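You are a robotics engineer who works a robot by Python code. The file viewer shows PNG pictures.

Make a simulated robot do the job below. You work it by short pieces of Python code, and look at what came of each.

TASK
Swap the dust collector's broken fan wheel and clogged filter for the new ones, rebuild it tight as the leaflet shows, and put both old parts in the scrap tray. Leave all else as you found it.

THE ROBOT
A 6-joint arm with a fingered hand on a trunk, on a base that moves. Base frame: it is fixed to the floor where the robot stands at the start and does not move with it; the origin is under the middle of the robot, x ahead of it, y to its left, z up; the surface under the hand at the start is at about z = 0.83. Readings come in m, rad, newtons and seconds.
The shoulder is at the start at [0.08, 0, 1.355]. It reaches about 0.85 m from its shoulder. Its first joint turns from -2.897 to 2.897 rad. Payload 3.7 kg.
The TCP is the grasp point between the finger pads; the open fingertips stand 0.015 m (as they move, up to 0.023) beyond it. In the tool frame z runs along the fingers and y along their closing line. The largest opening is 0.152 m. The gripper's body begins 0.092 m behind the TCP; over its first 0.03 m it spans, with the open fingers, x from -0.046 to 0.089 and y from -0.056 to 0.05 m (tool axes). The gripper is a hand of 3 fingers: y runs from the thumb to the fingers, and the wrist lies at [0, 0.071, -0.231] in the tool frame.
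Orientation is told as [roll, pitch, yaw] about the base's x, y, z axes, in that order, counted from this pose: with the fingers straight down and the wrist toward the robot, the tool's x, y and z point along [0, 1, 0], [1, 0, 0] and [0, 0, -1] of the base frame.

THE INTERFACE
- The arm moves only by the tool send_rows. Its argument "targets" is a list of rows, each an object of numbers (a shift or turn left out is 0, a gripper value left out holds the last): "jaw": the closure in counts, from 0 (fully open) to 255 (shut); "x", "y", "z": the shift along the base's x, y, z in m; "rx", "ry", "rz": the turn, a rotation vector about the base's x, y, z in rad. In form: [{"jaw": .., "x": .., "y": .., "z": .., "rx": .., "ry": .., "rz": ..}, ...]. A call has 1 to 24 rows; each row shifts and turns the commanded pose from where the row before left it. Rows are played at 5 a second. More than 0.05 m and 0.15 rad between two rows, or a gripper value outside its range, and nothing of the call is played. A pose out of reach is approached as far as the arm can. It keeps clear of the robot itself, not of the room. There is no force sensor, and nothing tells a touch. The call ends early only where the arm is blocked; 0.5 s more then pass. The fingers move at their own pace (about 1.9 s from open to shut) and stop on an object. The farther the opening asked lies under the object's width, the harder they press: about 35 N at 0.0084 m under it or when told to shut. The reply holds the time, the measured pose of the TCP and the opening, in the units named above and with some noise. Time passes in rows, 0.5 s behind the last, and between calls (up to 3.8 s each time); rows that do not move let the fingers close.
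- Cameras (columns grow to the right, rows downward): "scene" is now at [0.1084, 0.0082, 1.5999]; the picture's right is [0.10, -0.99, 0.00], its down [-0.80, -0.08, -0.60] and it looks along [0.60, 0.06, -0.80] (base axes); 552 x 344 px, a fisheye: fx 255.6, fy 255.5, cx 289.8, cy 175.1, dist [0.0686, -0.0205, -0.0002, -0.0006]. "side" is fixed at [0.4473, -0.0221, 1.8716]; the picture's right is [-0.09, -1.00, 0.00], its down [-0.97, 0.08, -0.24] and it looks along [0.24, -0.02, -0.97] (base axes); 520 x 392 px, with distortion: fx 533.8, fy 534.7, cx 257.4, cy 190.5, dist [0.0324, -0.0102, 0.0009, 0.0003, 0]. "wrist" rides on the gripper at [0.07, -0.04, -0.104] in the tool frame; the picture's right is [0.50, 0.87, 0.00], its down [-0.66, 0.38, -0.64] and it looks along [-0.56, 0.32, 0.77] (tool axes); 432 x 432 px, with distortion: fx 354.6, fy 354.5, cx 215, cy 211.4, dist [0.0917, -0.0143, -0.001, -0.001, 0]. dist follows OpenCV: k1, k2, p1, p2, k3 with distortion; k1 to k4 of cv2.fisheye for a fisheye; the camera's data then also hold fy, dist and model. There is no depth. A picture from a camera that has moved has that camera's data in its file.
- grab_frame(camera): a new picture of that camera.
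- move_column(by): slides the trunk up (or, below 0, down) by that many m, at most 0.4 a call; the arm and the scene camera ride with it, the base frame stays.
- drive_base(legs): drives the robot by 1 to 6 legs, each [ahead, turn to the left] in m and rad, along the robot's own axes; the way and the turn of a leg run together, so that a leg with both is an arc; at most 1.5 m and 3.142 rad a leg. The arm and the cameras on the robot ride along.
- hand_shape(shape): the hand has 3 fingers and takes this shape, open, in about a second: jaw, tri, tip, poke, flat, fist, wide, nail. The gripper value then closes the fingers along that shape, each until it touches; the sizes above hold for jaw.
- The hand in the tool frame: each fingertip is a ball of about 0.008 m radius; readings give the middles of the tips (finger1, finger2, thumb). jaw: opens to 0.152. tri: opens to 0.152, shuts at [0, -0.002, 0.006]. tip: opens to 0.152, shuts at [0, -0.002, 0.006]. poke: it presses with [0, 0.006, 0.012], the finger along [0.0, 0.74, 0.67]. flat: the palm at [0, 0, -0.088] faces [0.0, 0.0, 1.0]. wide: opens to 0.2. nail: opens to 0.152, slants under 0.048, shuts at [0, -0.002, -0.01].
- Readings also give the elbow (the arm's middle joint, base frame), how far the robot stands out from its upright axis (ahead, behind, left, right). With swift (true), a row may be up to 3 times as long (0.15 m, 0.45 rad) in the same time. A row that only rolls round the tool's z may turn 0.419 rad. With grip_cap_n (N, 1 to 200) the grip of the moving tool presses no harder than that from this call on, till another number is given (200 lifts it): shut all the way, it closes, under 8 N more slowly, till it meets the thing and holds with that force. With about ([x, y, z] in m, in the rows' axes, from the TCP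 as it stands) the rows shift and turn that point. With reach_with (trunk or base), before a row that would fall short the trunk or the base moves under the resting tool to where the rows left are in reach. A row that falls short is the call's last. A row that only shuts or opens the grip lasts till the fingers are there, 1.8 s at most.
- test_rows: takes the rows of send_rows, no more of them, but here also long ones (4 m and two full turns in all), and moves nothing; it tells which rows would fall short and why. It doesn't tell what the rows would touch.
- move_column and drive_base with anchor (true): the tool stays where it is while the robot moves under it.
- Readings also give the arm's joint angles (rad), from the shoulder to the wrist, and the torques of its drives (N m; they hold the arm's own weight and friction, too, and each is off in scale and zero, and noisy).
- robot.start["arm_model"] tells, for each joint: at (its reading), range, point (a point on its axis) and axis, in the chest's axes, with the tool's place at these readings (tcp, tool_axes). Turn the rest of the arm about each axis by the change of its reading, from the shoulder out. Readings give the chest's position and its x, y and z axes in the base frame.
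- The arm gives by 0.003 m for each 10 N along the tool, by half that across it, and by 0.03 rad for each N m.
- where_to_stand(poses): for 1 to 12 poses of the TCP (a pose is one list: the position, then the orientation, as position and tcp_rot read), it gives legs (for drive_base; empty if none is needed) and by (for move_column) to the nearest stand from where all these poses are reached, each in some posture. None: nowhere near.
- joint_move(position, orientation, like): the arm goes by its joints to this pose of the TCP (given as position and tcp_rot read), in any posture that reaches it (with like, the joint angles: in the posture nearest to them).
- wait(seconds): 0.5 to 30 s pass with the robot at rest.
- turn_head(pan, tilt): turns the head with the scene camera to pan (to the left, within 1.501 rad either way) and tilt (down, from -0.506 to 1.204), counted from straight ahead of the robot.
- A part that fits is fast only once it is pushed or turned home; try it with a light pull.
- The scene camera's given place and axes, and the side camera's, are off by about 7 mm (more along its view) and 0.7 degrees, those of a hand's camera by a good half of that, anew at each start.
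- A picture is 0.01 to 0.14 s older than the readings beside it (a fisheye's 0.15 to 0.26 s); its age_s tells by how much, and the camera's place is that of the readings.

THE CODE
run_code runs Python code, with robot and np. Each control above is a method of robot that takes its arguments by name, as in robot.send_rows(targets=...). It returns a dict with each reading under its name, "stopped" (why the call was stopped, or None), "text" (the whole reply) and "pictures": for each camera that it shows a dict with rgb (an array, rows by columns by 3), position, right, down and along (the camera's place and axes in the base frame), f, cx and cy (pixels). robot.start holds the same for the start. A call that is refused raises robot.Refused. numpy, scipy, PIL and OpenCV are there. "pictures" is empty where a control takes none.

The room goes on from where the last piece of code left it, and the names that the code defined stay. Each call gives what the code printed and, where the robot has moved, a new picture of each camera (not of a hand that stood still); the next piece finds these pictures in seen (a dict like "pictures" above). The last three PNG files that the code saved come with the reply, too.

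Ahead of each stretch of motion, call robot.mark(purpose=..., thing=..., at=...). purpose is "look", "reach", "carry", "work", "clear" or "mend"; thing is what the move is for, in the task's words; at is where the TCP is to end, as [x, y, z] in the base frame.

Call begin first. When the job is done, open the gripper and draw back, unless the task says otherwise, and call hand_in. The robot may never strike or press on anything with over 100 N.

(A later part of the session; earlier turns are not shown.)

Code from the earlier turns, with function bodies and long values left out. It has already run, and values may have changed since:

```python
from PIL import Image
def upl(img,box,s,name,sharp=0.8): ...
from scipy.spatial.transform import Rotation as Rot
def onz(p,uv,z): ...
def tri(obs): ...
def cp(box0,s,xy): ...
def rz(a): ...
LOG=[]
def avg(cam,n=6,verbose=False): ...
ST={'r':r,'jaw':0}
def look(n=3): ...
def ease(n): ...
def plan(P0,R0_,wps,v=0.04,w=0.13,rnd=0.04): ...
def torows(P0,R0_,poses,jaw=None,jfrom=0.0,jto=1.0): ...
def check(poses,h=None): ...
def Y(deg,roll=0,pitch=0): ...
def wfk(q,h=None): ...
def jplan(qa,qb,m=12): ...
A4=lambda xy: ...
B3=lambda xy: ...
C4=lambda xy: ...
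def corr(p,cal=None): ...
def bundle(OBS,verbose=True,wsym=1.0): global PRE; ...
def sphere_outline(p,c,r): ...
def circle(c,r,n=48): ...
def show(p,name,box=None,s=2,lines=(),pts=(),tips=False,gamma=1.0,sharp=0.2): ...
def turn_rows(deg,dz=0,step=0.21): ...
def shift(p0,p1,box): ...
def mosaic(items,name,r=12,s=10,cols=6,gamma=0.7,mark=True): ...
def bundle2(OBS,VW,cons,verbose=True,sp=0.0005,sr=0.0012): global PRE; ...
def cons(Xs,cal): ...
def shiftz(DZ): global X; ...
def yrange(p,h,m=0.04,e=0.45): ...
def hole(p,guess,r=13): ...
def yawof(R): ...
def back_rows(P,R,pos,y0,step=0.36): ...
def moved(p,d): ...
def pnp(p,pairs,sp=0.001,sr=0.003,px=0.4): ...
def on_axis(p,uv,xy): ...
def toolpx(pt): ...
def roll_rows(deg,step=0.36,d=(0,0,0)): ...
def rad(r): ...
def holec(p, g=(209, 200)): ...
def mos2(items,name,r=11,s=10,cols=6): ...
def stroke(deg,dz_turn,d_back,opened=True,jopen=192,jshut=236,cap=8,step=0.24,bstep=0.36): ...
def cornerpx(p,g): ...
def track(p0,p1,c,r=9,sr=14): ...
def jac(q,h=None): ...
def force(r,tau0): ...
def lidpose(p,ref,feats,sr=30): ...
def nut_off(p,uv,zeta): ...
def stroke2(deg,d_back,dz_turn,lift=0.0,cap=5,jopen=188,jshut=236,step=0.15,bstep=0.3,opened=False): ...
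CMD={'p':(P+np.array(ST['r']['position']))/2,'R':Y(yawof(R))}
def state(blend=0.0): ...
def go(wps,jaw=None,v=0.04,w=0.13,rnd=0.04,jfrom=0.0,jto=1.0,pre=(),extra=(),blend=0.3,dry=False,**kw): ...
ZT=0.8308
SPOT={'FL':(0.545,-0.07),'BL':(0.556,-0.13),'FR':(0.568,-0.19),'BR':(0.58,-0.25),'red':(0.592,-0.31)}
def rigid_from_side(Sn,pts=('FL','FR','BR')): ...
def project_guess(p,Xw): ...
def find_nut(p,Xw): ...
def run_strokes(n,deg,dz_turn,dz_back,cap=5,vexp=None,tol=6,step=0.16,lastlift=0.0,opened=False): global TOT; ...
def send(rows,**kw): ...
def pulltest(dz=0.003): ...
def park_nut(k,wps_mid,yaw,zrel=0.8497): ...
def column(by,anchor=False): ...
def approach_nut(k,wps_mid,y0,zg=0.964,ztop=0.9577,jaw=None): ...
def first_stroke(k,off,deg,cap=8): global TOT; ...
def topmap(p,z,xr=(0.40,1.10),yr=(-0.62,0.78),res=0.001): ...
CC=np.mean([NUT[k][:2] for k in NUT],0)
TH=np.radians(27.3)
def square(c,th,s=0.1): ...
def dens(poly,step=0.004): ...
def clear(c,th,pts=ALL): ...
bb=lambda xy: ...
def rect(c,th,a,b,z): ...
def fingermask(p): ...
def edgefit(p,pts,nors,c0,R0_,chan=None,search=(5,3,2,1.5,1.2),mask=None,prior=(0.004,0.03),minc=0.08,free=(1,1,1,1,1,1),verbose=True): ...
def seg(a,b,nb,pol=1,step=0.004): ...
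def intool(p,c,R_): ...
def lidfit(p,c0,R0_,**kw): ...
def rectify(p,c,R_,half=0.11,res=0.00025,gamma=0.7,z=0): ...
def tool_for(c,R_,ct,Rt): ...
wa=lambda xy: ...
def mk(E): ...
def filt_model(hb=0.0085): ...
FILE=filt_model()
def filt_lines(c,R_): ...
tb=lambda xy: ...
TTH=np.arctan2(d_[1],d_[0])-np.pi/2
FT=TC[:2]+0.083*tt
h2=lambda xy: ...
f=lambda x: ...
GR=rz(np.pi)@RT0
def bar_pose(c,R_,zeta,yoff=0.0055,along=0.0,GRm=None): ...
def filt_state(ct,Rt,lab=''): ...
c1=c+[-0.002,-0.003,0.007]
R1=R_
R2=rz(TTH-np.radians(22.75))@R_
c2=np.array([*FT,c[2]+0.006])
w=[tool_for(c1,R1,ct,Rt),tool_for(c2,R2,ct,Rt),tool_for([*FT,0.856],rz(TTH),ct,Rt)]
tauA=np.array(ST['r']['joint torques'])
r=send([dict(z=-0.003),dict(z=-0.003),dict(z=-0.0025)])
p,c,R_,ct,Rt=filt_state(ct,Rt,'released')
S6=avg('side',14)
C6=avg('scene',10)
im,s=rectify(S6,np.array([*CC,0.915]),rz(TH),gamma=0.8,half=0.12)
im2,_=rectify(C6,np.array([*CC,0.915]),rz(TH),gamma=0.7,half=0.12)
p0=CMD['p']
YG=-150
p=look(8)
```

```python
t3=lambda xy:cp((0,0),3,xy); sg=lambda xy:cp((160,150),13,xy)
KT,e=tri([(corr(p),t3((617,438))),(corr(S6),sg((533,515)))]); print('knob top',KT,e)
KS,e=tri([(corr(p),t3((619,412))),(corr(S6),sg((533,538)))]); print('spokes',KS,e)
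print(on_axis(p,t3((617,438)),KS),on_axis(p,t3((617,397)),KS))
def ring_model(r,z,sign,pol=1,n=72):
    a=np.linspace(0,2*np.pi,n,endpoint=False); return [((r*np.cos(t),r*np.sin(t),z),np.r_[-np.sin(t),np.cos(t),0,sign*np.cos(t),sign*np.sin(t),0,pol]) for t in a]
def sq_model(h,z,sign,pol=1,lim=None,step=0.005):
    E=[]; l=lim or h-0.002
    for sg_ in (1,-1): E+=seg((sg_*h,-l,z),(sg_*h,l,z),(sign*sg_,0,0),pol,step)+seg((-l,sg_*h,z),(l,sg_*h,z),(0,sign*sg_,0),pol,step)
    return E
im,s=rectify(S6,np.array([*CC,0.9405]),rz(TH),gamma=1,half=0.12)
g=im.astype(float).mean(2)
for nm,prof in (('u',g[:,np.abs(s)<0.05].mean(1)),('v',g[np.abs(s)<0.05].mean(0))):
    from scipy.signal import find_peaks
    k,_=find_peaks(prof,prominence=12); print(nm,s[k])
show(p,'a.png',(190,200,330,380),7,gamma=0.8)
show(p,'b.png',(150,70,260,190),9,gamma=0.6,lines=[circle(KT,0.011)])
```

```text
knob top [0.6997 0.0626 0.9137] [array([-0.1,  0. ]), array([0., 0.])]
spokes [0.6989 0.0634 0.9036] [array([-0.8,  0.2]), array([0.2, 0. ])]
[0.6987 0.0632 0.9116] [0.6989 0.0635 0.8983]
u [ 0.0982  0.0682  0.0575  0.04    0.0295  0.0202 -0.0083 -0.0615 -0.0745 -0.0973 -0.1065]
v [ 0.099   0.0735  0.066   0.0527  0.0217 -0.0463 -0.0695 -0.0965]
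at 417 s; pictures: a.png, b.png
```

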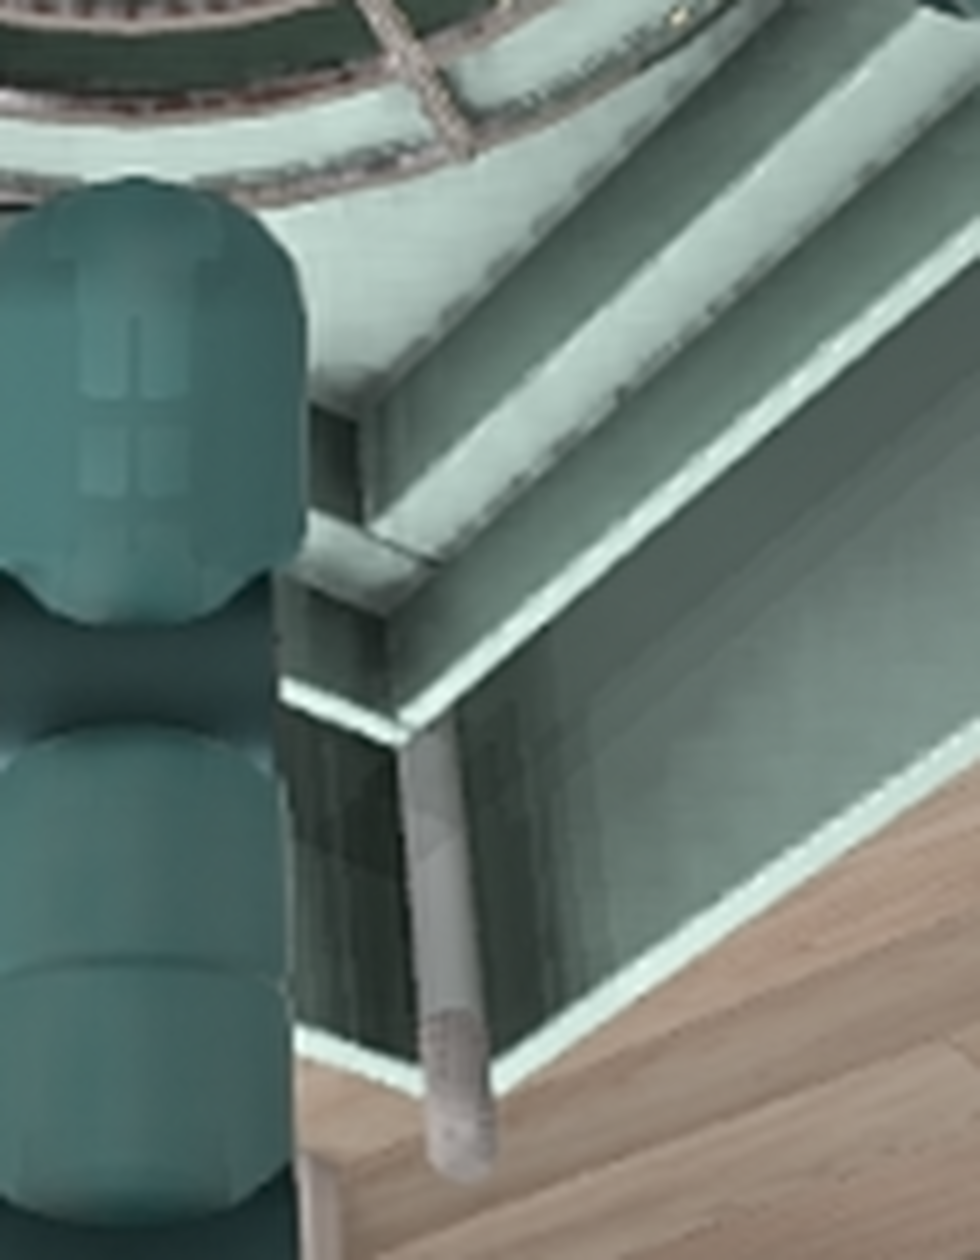

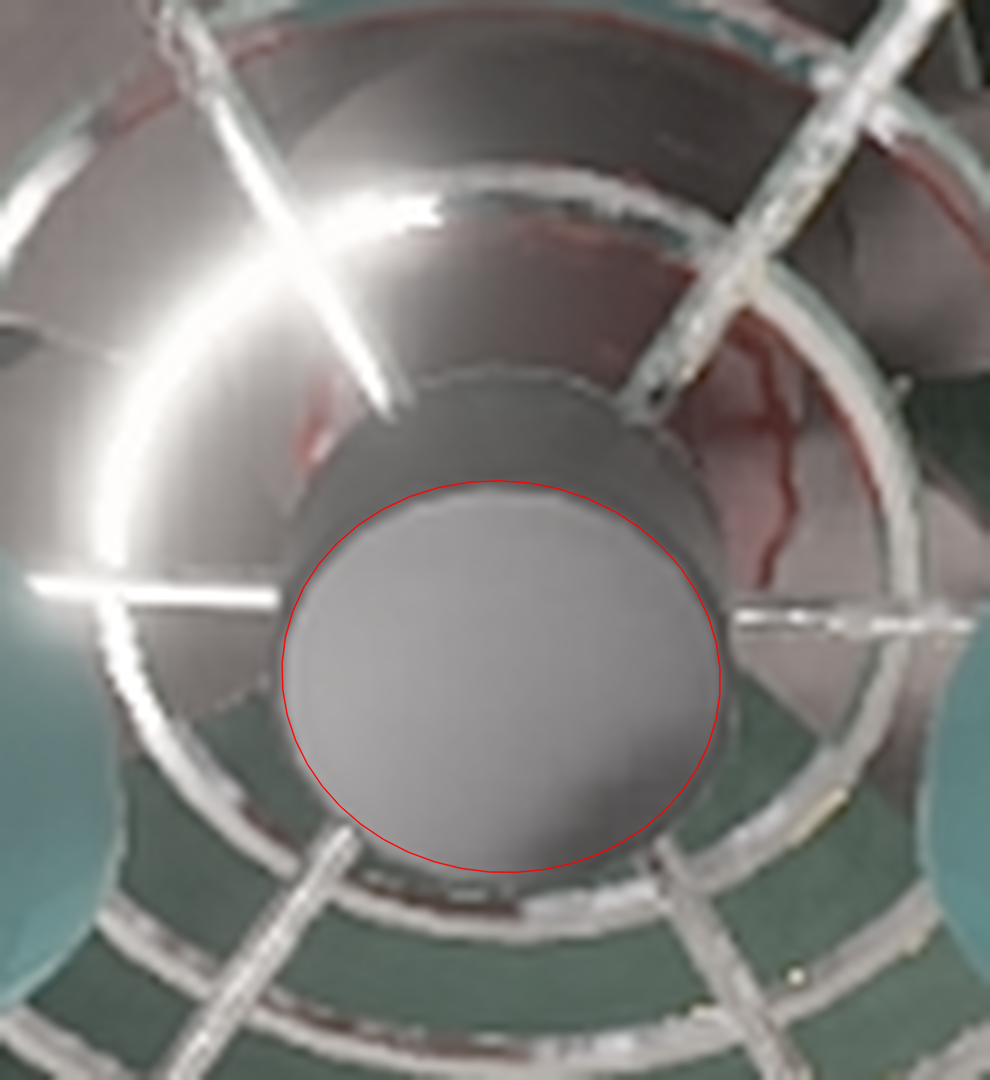

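```python
import inspect
S=avg('side',6); C=avg('scene',6); p=look(4)
show(S,'side.png',s=2.5)
show(C,'scene.png',s=2.5)
show(p,'wrist.png',s=2.3,tips=True,gamma=0.75)
```

```text
at 417 s; pictures: side.png, scene.png, wrist.png
```

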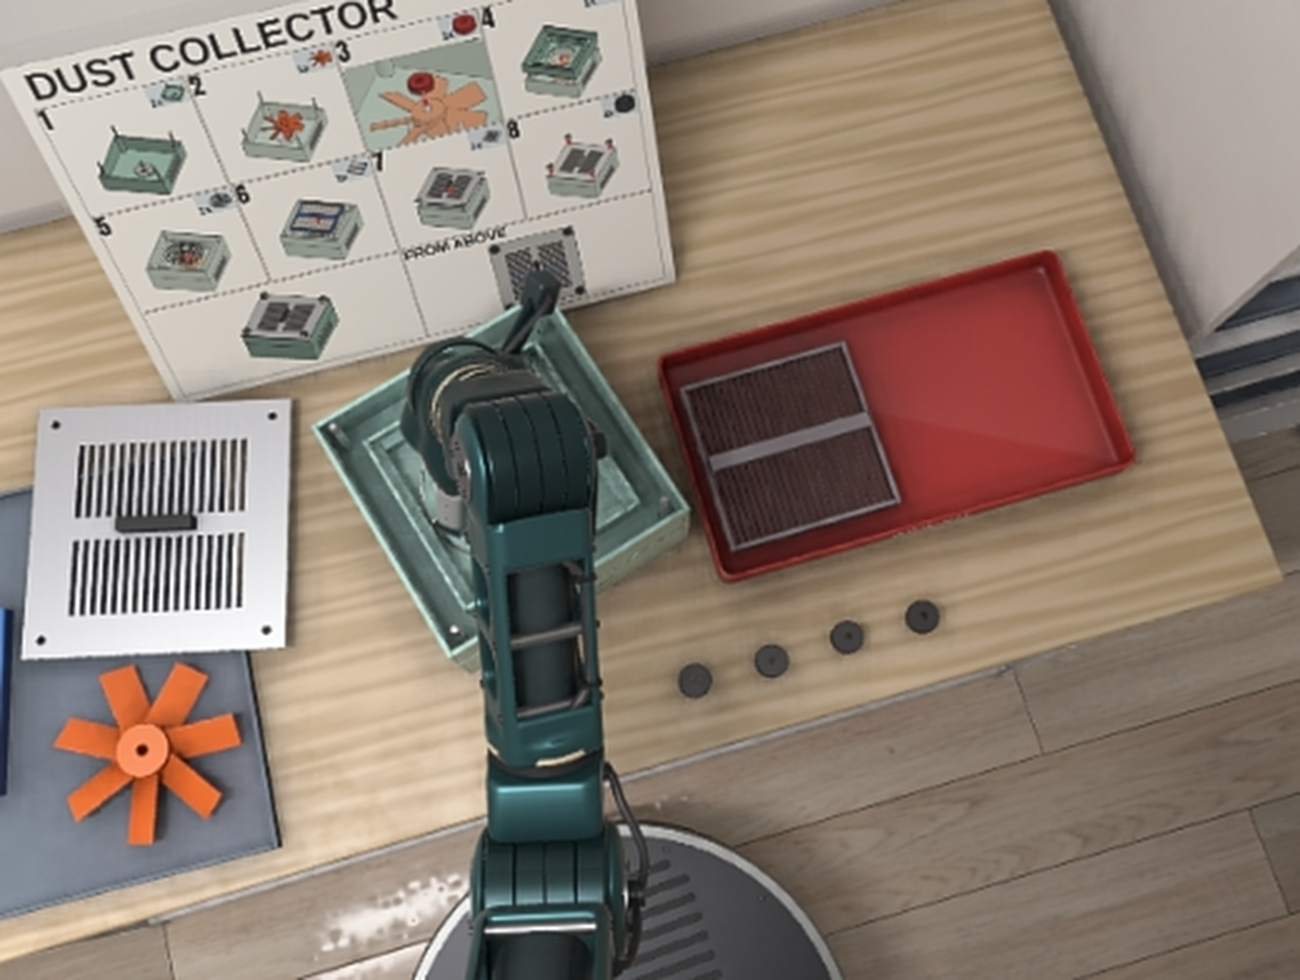

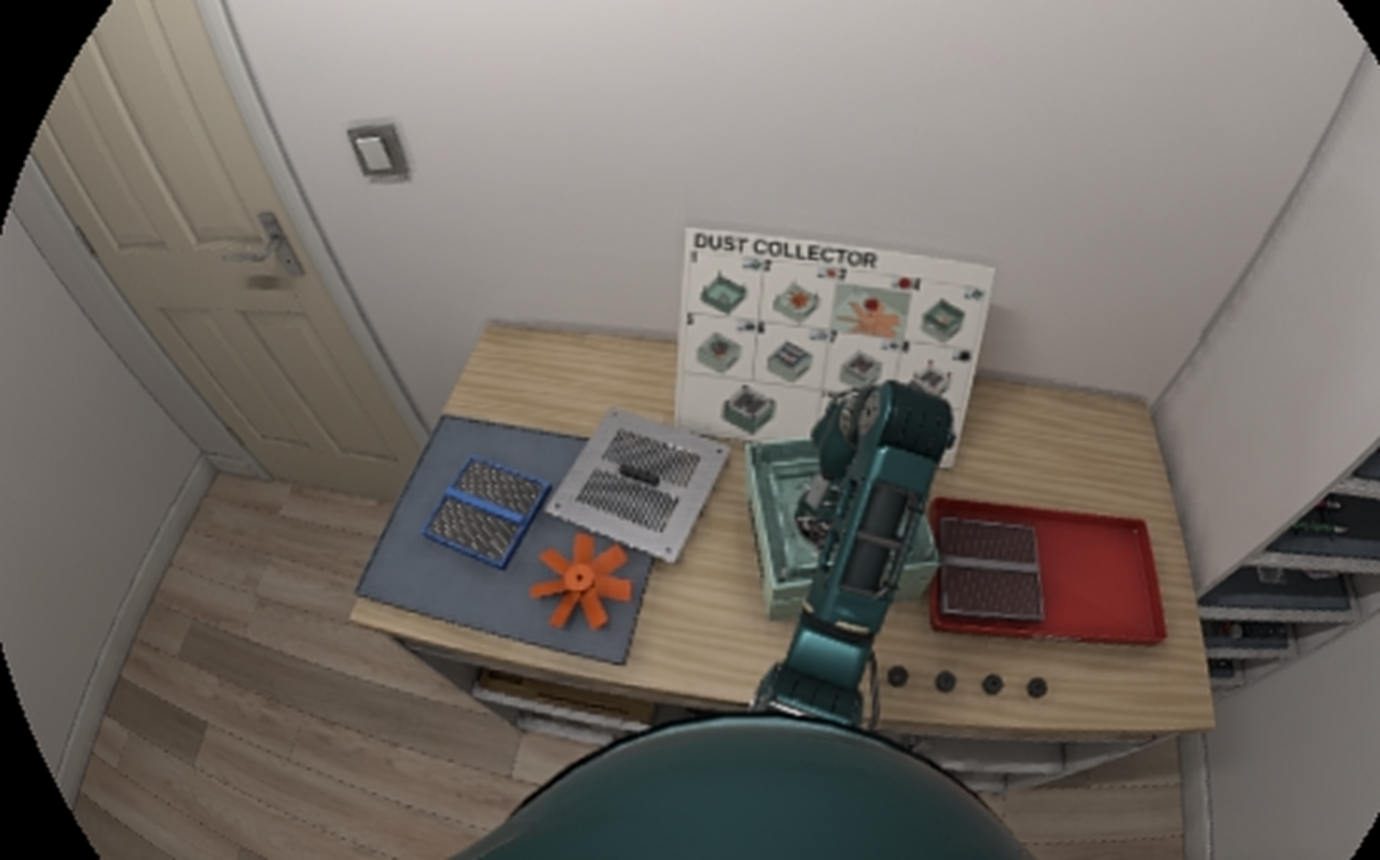

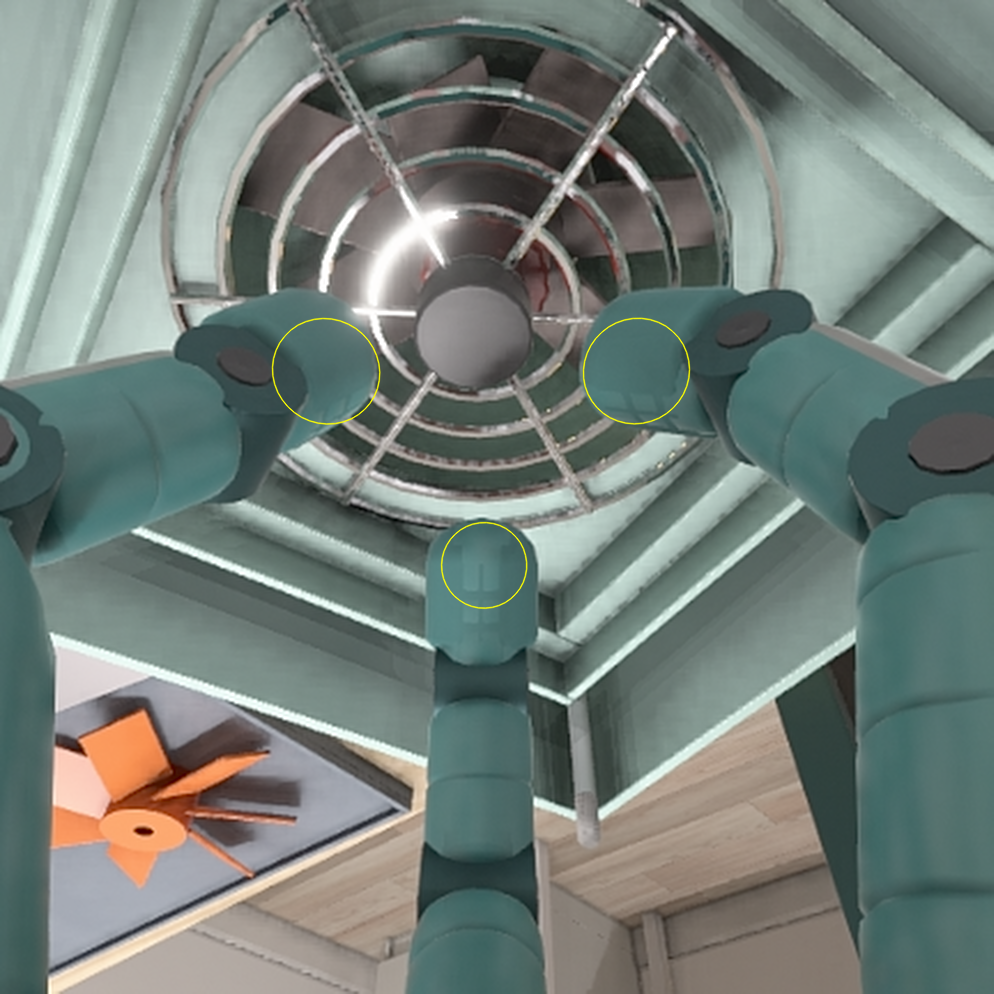

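```python
h=ST['r']['chest position'][2]
for s in [(0.515,0.168),(0.52,0.165),(0.60,-0.352),(0.533,-0.01)]:
    print(s,[yrange((s[0],s[1],z),h) for z in (0.852,0.90,0.97)])
Sc=corr(S)
for uv in [(248,655),(280,848),(165,924),(600,787),(460,668)]:
    print(uv,onz(Sc,cp((0,0),2.5,uv),ZT+0.01),onz(Sc,cp((0,0),2.5,uv),ZT))
G1=(0.517,0.166)
show(S,'side.png',box=(0,120,300,392),s=4,lines=[circle((G1[0],G1[1],ZT),0.06),rect(CC,TH,0.1,0.1,ZT),rect(CC,TH,0.1,0.1,0.9405)])
show(p,'wrist.png',box=(60,0,360,260),s=4,gamma=0.75,lines=[circle((0.699,0.063,0.9137),0.011),circle((0.699,0.063,0.9015),0.06),circle((0.699,0.063,0.9015),0.0205)])
print(TH,p['P'])
```

```text
(0.515, 0.168) [(-146, -68, 78), (-145, -81, 64), (-142, -105, 37)]
(0.52, 0.165) [(-147, -68, 79), (-146, -81, 65), (-143, -106, 37)]
(0.6, -0.352) [(-215, -135, 80), (-215, -115, 100), (-215, -130, 85)]
(0.533, -0.01) [(-182, -105, 77), (-181, -118, 63), (-178, -142, 36)]
(248, 655) [0.593  0.2725 0.8408] [0.5944 0.2754 0.8308]
(280, 848) [0.4483 0.2505 0.8408] [0.4483 0.2532 0.8308]
(165, 924) [0.4028 0.3346 0.8408] [0.4023 0.3382 0.8308]
(600, 787) [0.4708 0.0109 0.8408] [0.471  0.0112 0.8308]
(460, 668) [0.5685 0.1109 0.8408] [0.5697 0.1122 0.8308]
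0.47647488579445196 [0.6976 0.061  0.9542]
at 417 s; pictures: side.png, wrist.png
```

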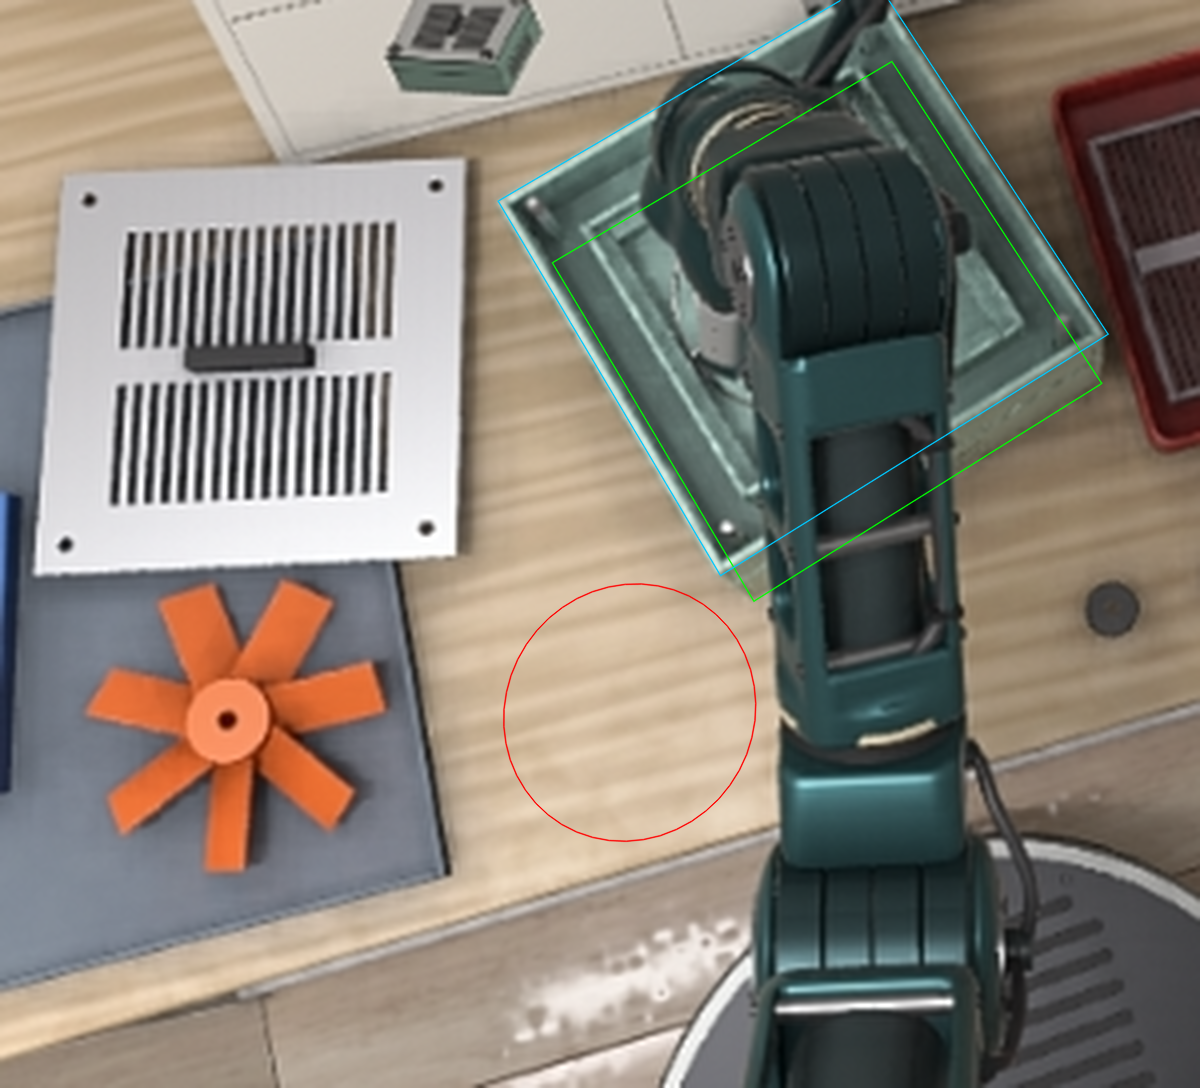

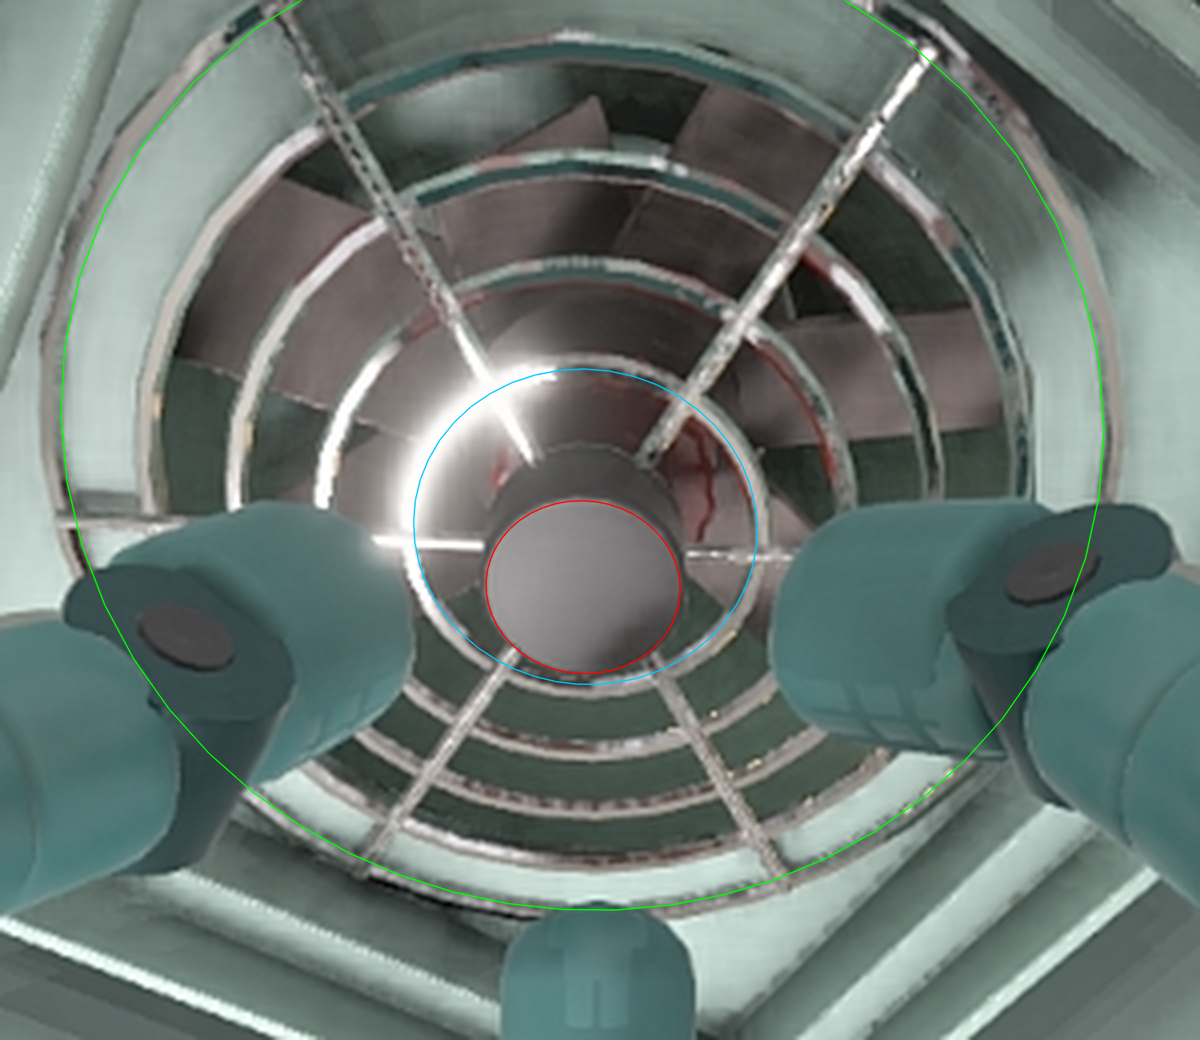

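```python
SPOT['guard']=(0.512,0.176)
print([yrange((x,y,0.988),h) for x,y in [(0.699,0.063),(0.64,0.105),(0.58,0.145),(0.512,0.176)]])
robot.mark(purpose='reach',thing='finger guard',at=[0.699,0.063,0.9208])
go([((0.6992,0.0629,0.9212),Y(-150))],v=0.016,blend=0)
p=look(3)
show(p,'wrist.png',box=(80,60,340,320),s=4,gamma=0.75,tips=True,lines=[circle((0.699,0.063,0.9137),0.011),circle((0.699,0.063,0.9015),0.0205)])
print(rad(ST['r']),p['P'])
```

```text
[(-165, -107, 58), (-157, -112, 45), (-149, -114, 35), (-139, -114, 25)]
t 418.1 cmd [0.6992 0.0629 0.9212] yaw -150.0 err mm [ 0.2 -1.1  0.8] deg [ 0.19 -0.02 -0.11] gap 0.0397 h 1.3634 q [0.291, 0.319, 0.0, 1.78, 0.354, -1.487, 2.662]
(array([0.0276, 0.0284, 0.0276]), array([0.0062, 0.0066, 0.0062])) [0.6998 0.0617 0.9213]
at 418 s; pictures: scene, wrist, side, wrist.png
```

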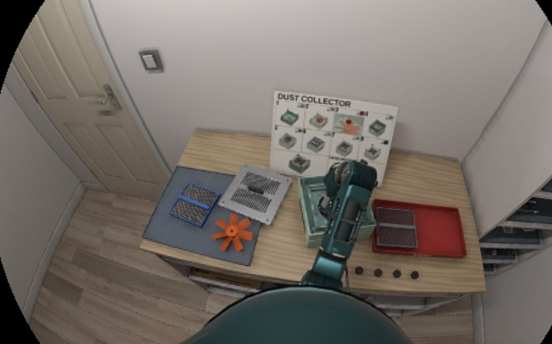

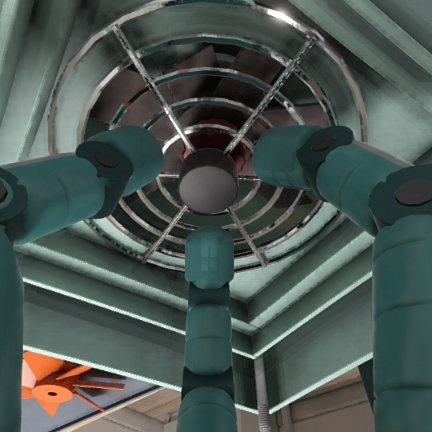

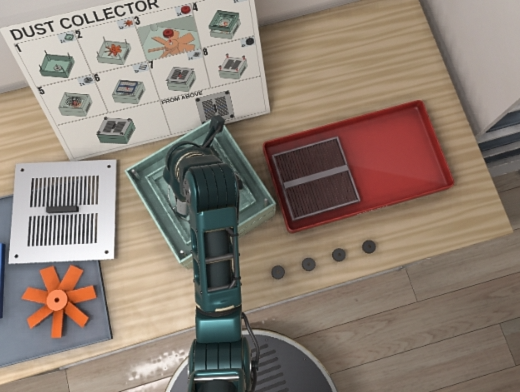

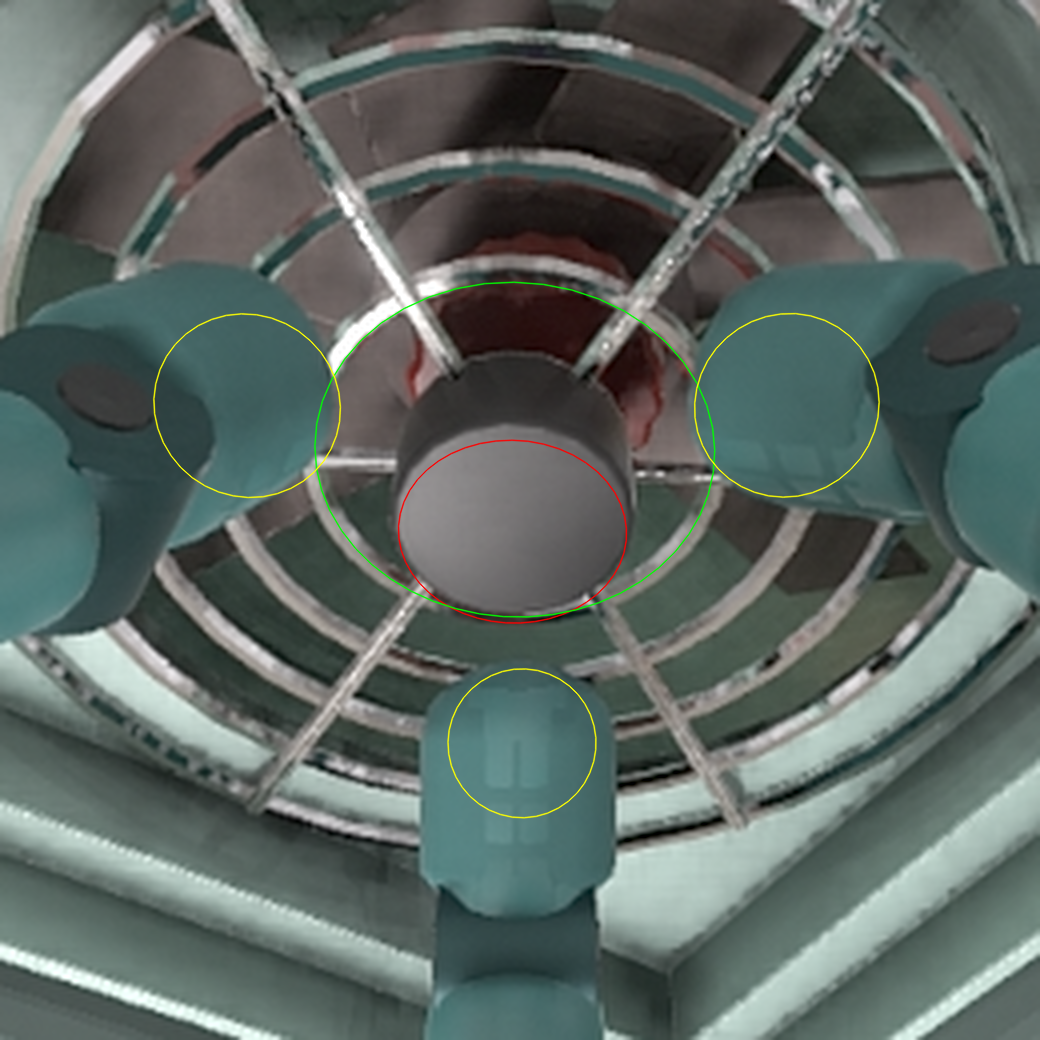

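```python
pA=LOG[-2]; pB=LOG[-1]
print(pA['P'],pB['P'])
def rel(p,P):
    q=dict(p); q['position']=p['position']+(P-p['P']); q['P']=np.array(P); return q
qA=rel(pA,np.array([0.6981,0.0613,0.9548])); qB=rel(pB,np.array([0.6992,0.0627,0.9215]))
for nm,a,b in [('knob',(583,587),(513,519)),('ring1xspokeUL',(492,386),(412,293)),('ring1xspokeUR',(690,393),(640,303)),('ring2xUL',(446,302),(352,205)),('ring2xUR',(742,325),(697,218))]:
    print(nm,tri([(corr(qA),np.array(cp((60,0),4,a))),(corr(qB),np.array(cp((80,60),4,b)))]))
```

```text
[0.6976 0.061  0.9542] [0.6998 0.0617 0.9213]
knob (array([0.6984, 0.064 , 0.911 ]), [array([ 0.1, -0. ]), array([-0.1,  0. ])])
ring1xspokeUL (array([0.721 , 0.0618, 0.9042]), [array([0.7, 0. ]), array([-0.9, -0. ])])
ring1xspokeUR (array([0.7106, 0.0433, 0.9065]), [array([-0.1,  0. ]), array([ 0.1, -0. ])])
ring2xUL (array([0.7318, 0.0601, 0.9083]), [array([0.3, 0.1]), array([-0.4, -0.1])])
ring2xUR (array([0.7106, 0.0365, 0.8963]), [array([-0.4,  0.1]), array([ 0.5, -0.2])])
at 418 s; pictures: none, as the robot has not moved
```

```python
tau0=np.array(ST['r']['joint torques'])
r=send([dict(z=-0.0022,x=-0.0004,y=0.0006,jaw=198),dict(jaw=236)],grip_cap_n=5); print(rad(r),force(r,tau0)[0]); p1=look(3)
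robot.mark(purpose='carry',thing='finger guard, to the bench',at=[0.512,0.176,0.851])
r=send([dict(z=0.002),dict(z=0.004),dict(z=0.004)]); state(); print(rad(r),force(r,tau0)[0]); p2=look(3)
mosaic([('',p1,(209,170)),('',p2,(209,170))],'a.png',r=120,s=3,cols=2,gamma=0.7,mark=False)
for c in [(209,190),(165,105),(270,95),(145,260)]: print(track(p1,p2,c,r=16))
```

```text
(array([0.02  , 0.0194, 0.022 ]), array([0.0035, 0.003 , 0.0047])) [-0.8418 -0.5603 -0.0964]
t 420.1 cmd [0.6988 0.0635 0.929 ] yaw -150.0 err mm [ 0.3 -0.6 -0.2] deg [ 0.15 -0.09 -0.06] gap 0.0209 h 1.3634 q [0.29, 0.325, 0.0, 1.801, 0.353, -1.511, 2.674]
(array([0.0176, 0.0185, 0.0181]), array([0.0061, 0.0062, 0.0065])) [-0.5679 -0.2273  1.8128]
(array([208.0641, 180.7395]), np.float32(0.27695522))
(array([167.8327,  93.0069]), np.float32(0.7080043))
(array([266.7741,  83.0724]), np.float32(0.71378356))
(array([153.988 , 247.0395]), np.float32(0.37290183))
at 420 s; pictures: scene, wrist, side, a.png
```

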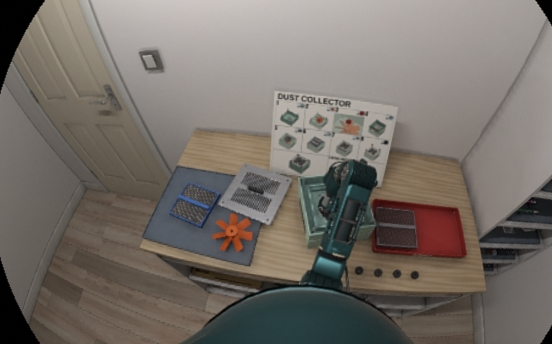

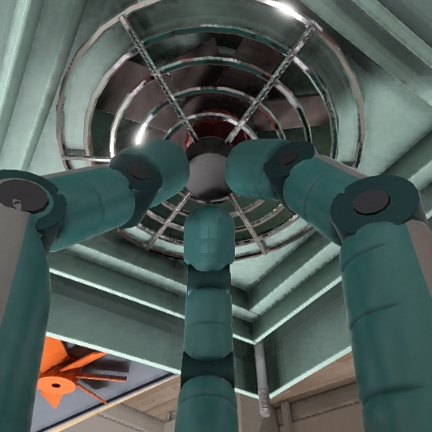

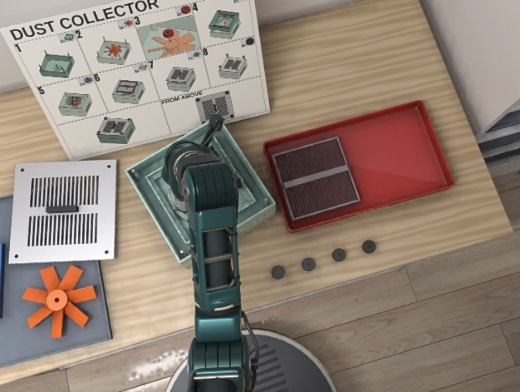

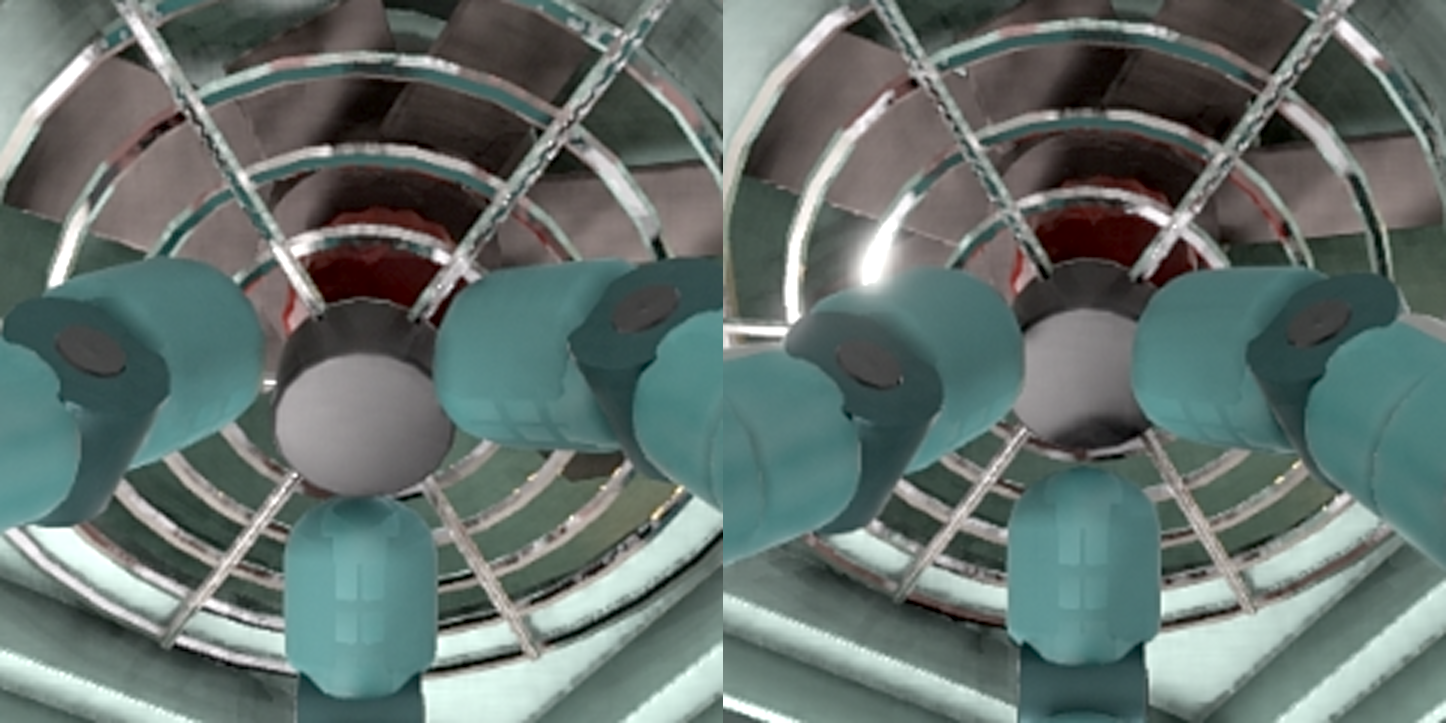

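```python
robot.mark(purpose='mend',thing='finger guard: grip the knob anew',at=[0.6988,0.0635,0.9213])
tau0=np.array(ST['r']['joint torques'])
r=send([dict(jaw=204),dict(z=-0.004),dict(z=-0.0025),dict(z=-0.0012)],grip_cap_n=8); print(rad(r),force(r,tau0)[0]); p0=look(2)
r=send([dict(jaw=236)]); state(); print(rad(r),force(r,tau0)[0]); p1=look(3); print(rad(robot.grab_frame(camera='wrist')) if 0 else '')
mosaic([('',p0,(209,180)),('',p1,(209,180))],'a.png',r=70,s=5,cols=2,gamma=0.7,mark=False)
```

```text
(array([0.0241, 0.023 , 0.0239]), array([0.0054, 0.0054, 0.0056])) [ 1.1694 -0.4325 -2.0666]
t 423.0 cmd [0.6988 0.0635 0.9213] yaw -150.0 err mm [-0.1 -0.9 -0.4] deg [ 0.17 -0.06 -0.12] gap 0.0209 h 1.3634 q [0.29, 0.318, 0.0, 1.782, 0.353, -1.487, 2.663]
(array([0.0174, 0.018 , 0.0173]), array([0.0053, 0.0056, 0.0051])) [ 0.3524 -0.0058 -0.572 ]
at 423 s; pictures: scene, wrist, side, a.png
```

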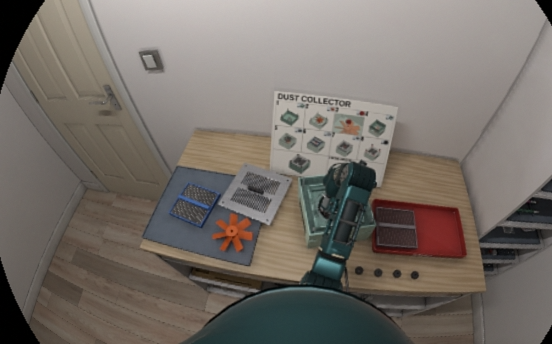

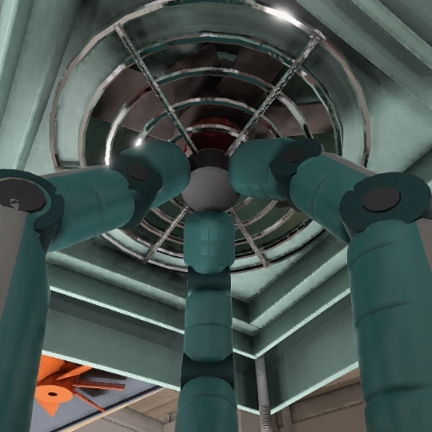

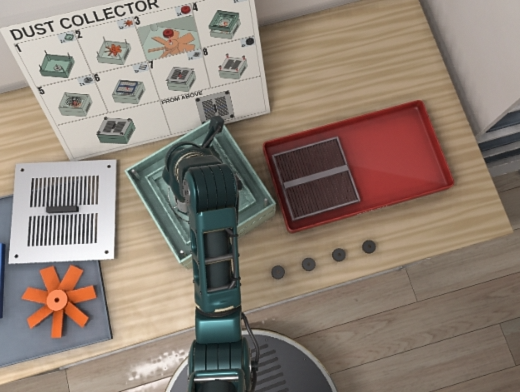

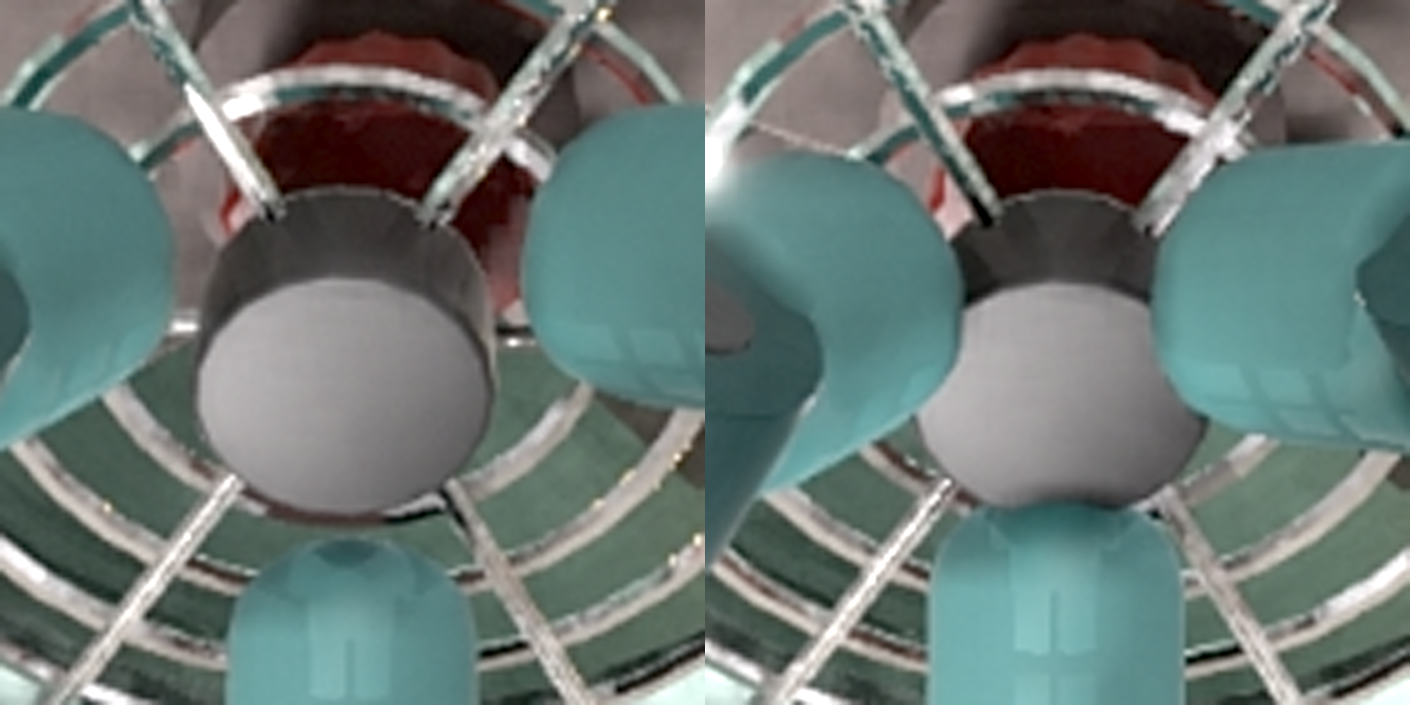

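```python
robot.mark(purpose='carry',thing='finger guard, to the bench',at=[0.512,0.176,0.852])
r=send([dict(z=0.001),dict(z=0.002),dict(z=0.003),dict(z=0.002)]); state(); print(rad(r),force(r,tau0)[0]); p2=look(3)
mosaic([('',p1,(209,170)),('',p2,(209,170))],'a.png',r=120,s=3,cols=2,gamma=0.7,mark=False)
for c in [(209,190),(165,105),(270,95),(145,260),(209,130)]: print(c,track(p1,p2,c,r=16))
```

```text
t 424.2 cmd [0.6988 0.0635 0.9293] yaw -150.0 err mm [0.1 0.3 0.1] deg [ 0.21 -0.03 -0.07] gap 0.02 h 1.3634 q [0.288, 0.325, 0.0, 1.801, 0.351, -1.511, 2.674]
(array([0.0174, 0.018 , 0.0173]), array([0.0053, 0.0056, 0.0051])) [-0.3305 -0.6528  1.3422]
(209, 190) (array([209.1878, 189.4691]), np.float32(0.9165814))
(165, 105) (array([165.4724, 104.0588]), np.float32(0.6114251))
(270, 95) (array([270.3942,  94.7731]), np.float32(0.67668647))
(145, 260) (array([146.102 , 258.8372]), np.float32(0.57740164))
(209, 130) (array([209.9359, 129.5787]), np.float32(0.6069653))
at 424 s; pictures: scene, wrist, side, a.png
```

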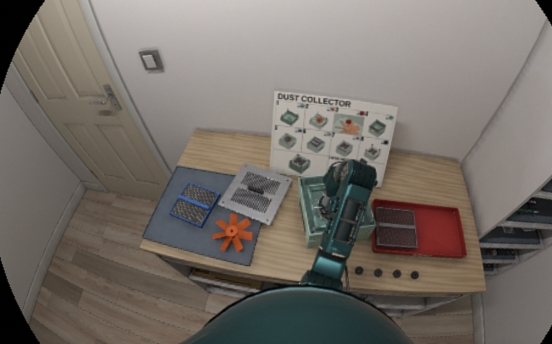

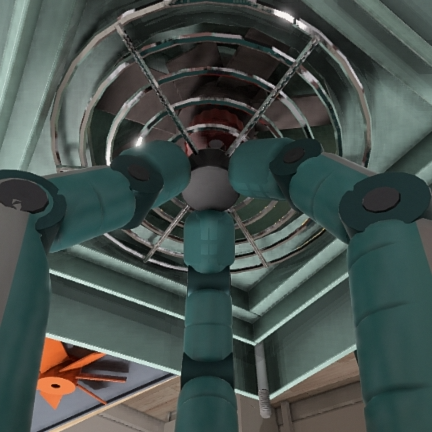

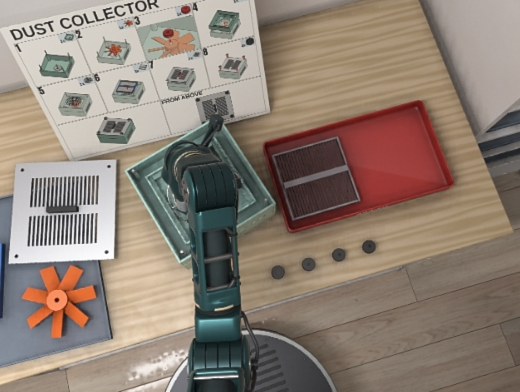

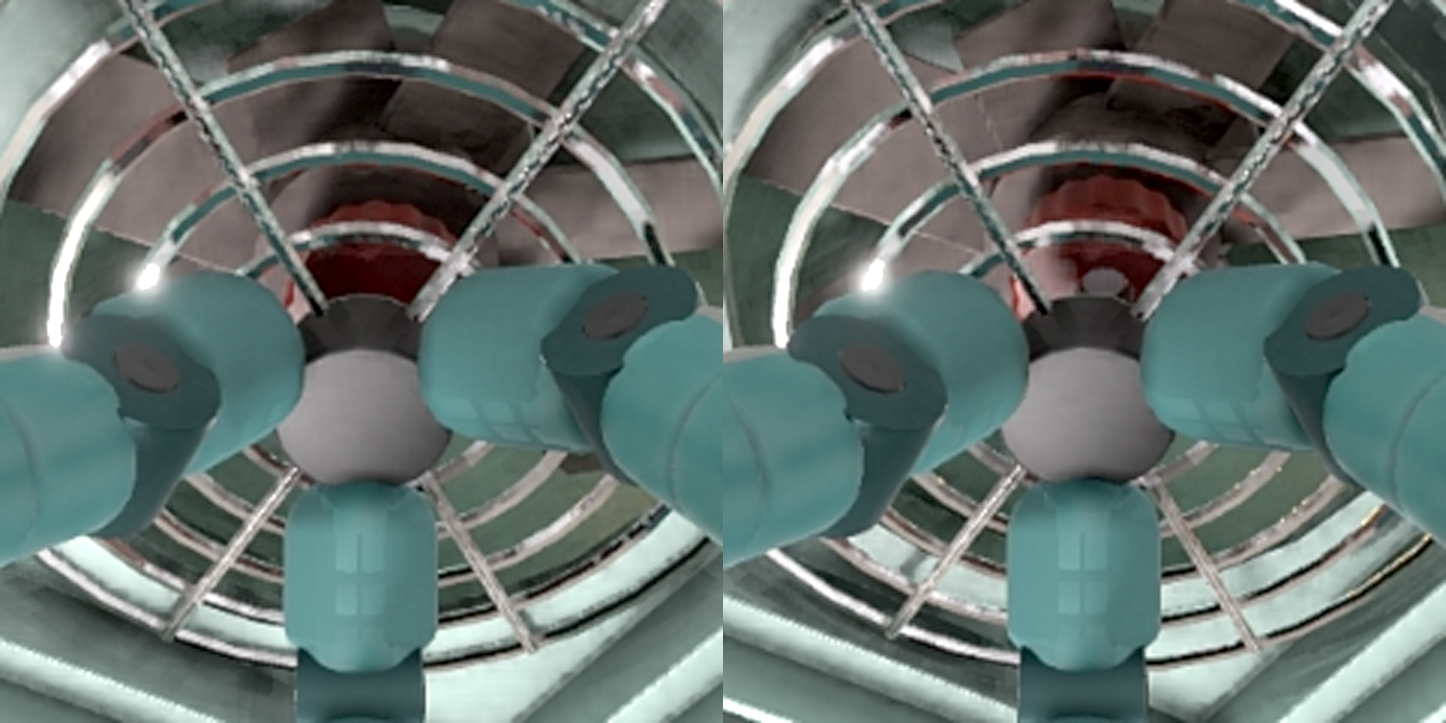

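```python
p3=look(3); d=[track(p2,p3,c,r=16)[0]-c for c in [(209,190),(165,105),(270,95),(209,130)]]; print(np.round(d,2))
assert np.abs(np.array(d)[:,1]).max()<0.6
g=SPOT['guard']
go([((0.6988,0.0635,0.986),Y(-146)),((0.66,0.095,0.988),Y(-138)),((g[0]+0.012,g[1]-0.002,0.985),Y(-124)),((g[0],g[1],0.93),Y(-120)),((g[0],g[1],0.862),Y(-120))],v=0.028,rnd=0.014,blend=0)
p4=look(3); print([np.round(track(p2,p4,c,r=14)[0]-c,2) for c in [(209,190),(209,165)]],rad(ST['r']))
show(p4,'a.png',s=2.3,gamma=0.8)
```

```text
[[-0.04 -0.21]
 [-0.   -0.01]
 [-0.   -0.  ]
 [ 0.02 -0.  ]]
t 427.9 cmd [0.512 0.176 0.862] yaw -120.0 err mm [ 0.6  0.4 -0.5] deg [-0.31  0.1   0.18] gap 0.0192 h 1.3634 q [-0.07, -0.159, 0.0, 2.136, 0.443, -1.436, 2.477]
[array([0.12, 1.01]), array([-0.06, -0.61])] (array([0.0174, 0.018 , 0.0173]), array([0.0053, 0.0056, 0.0051]))
at 428 s; pictures: scene, wrist, side, a.png
```

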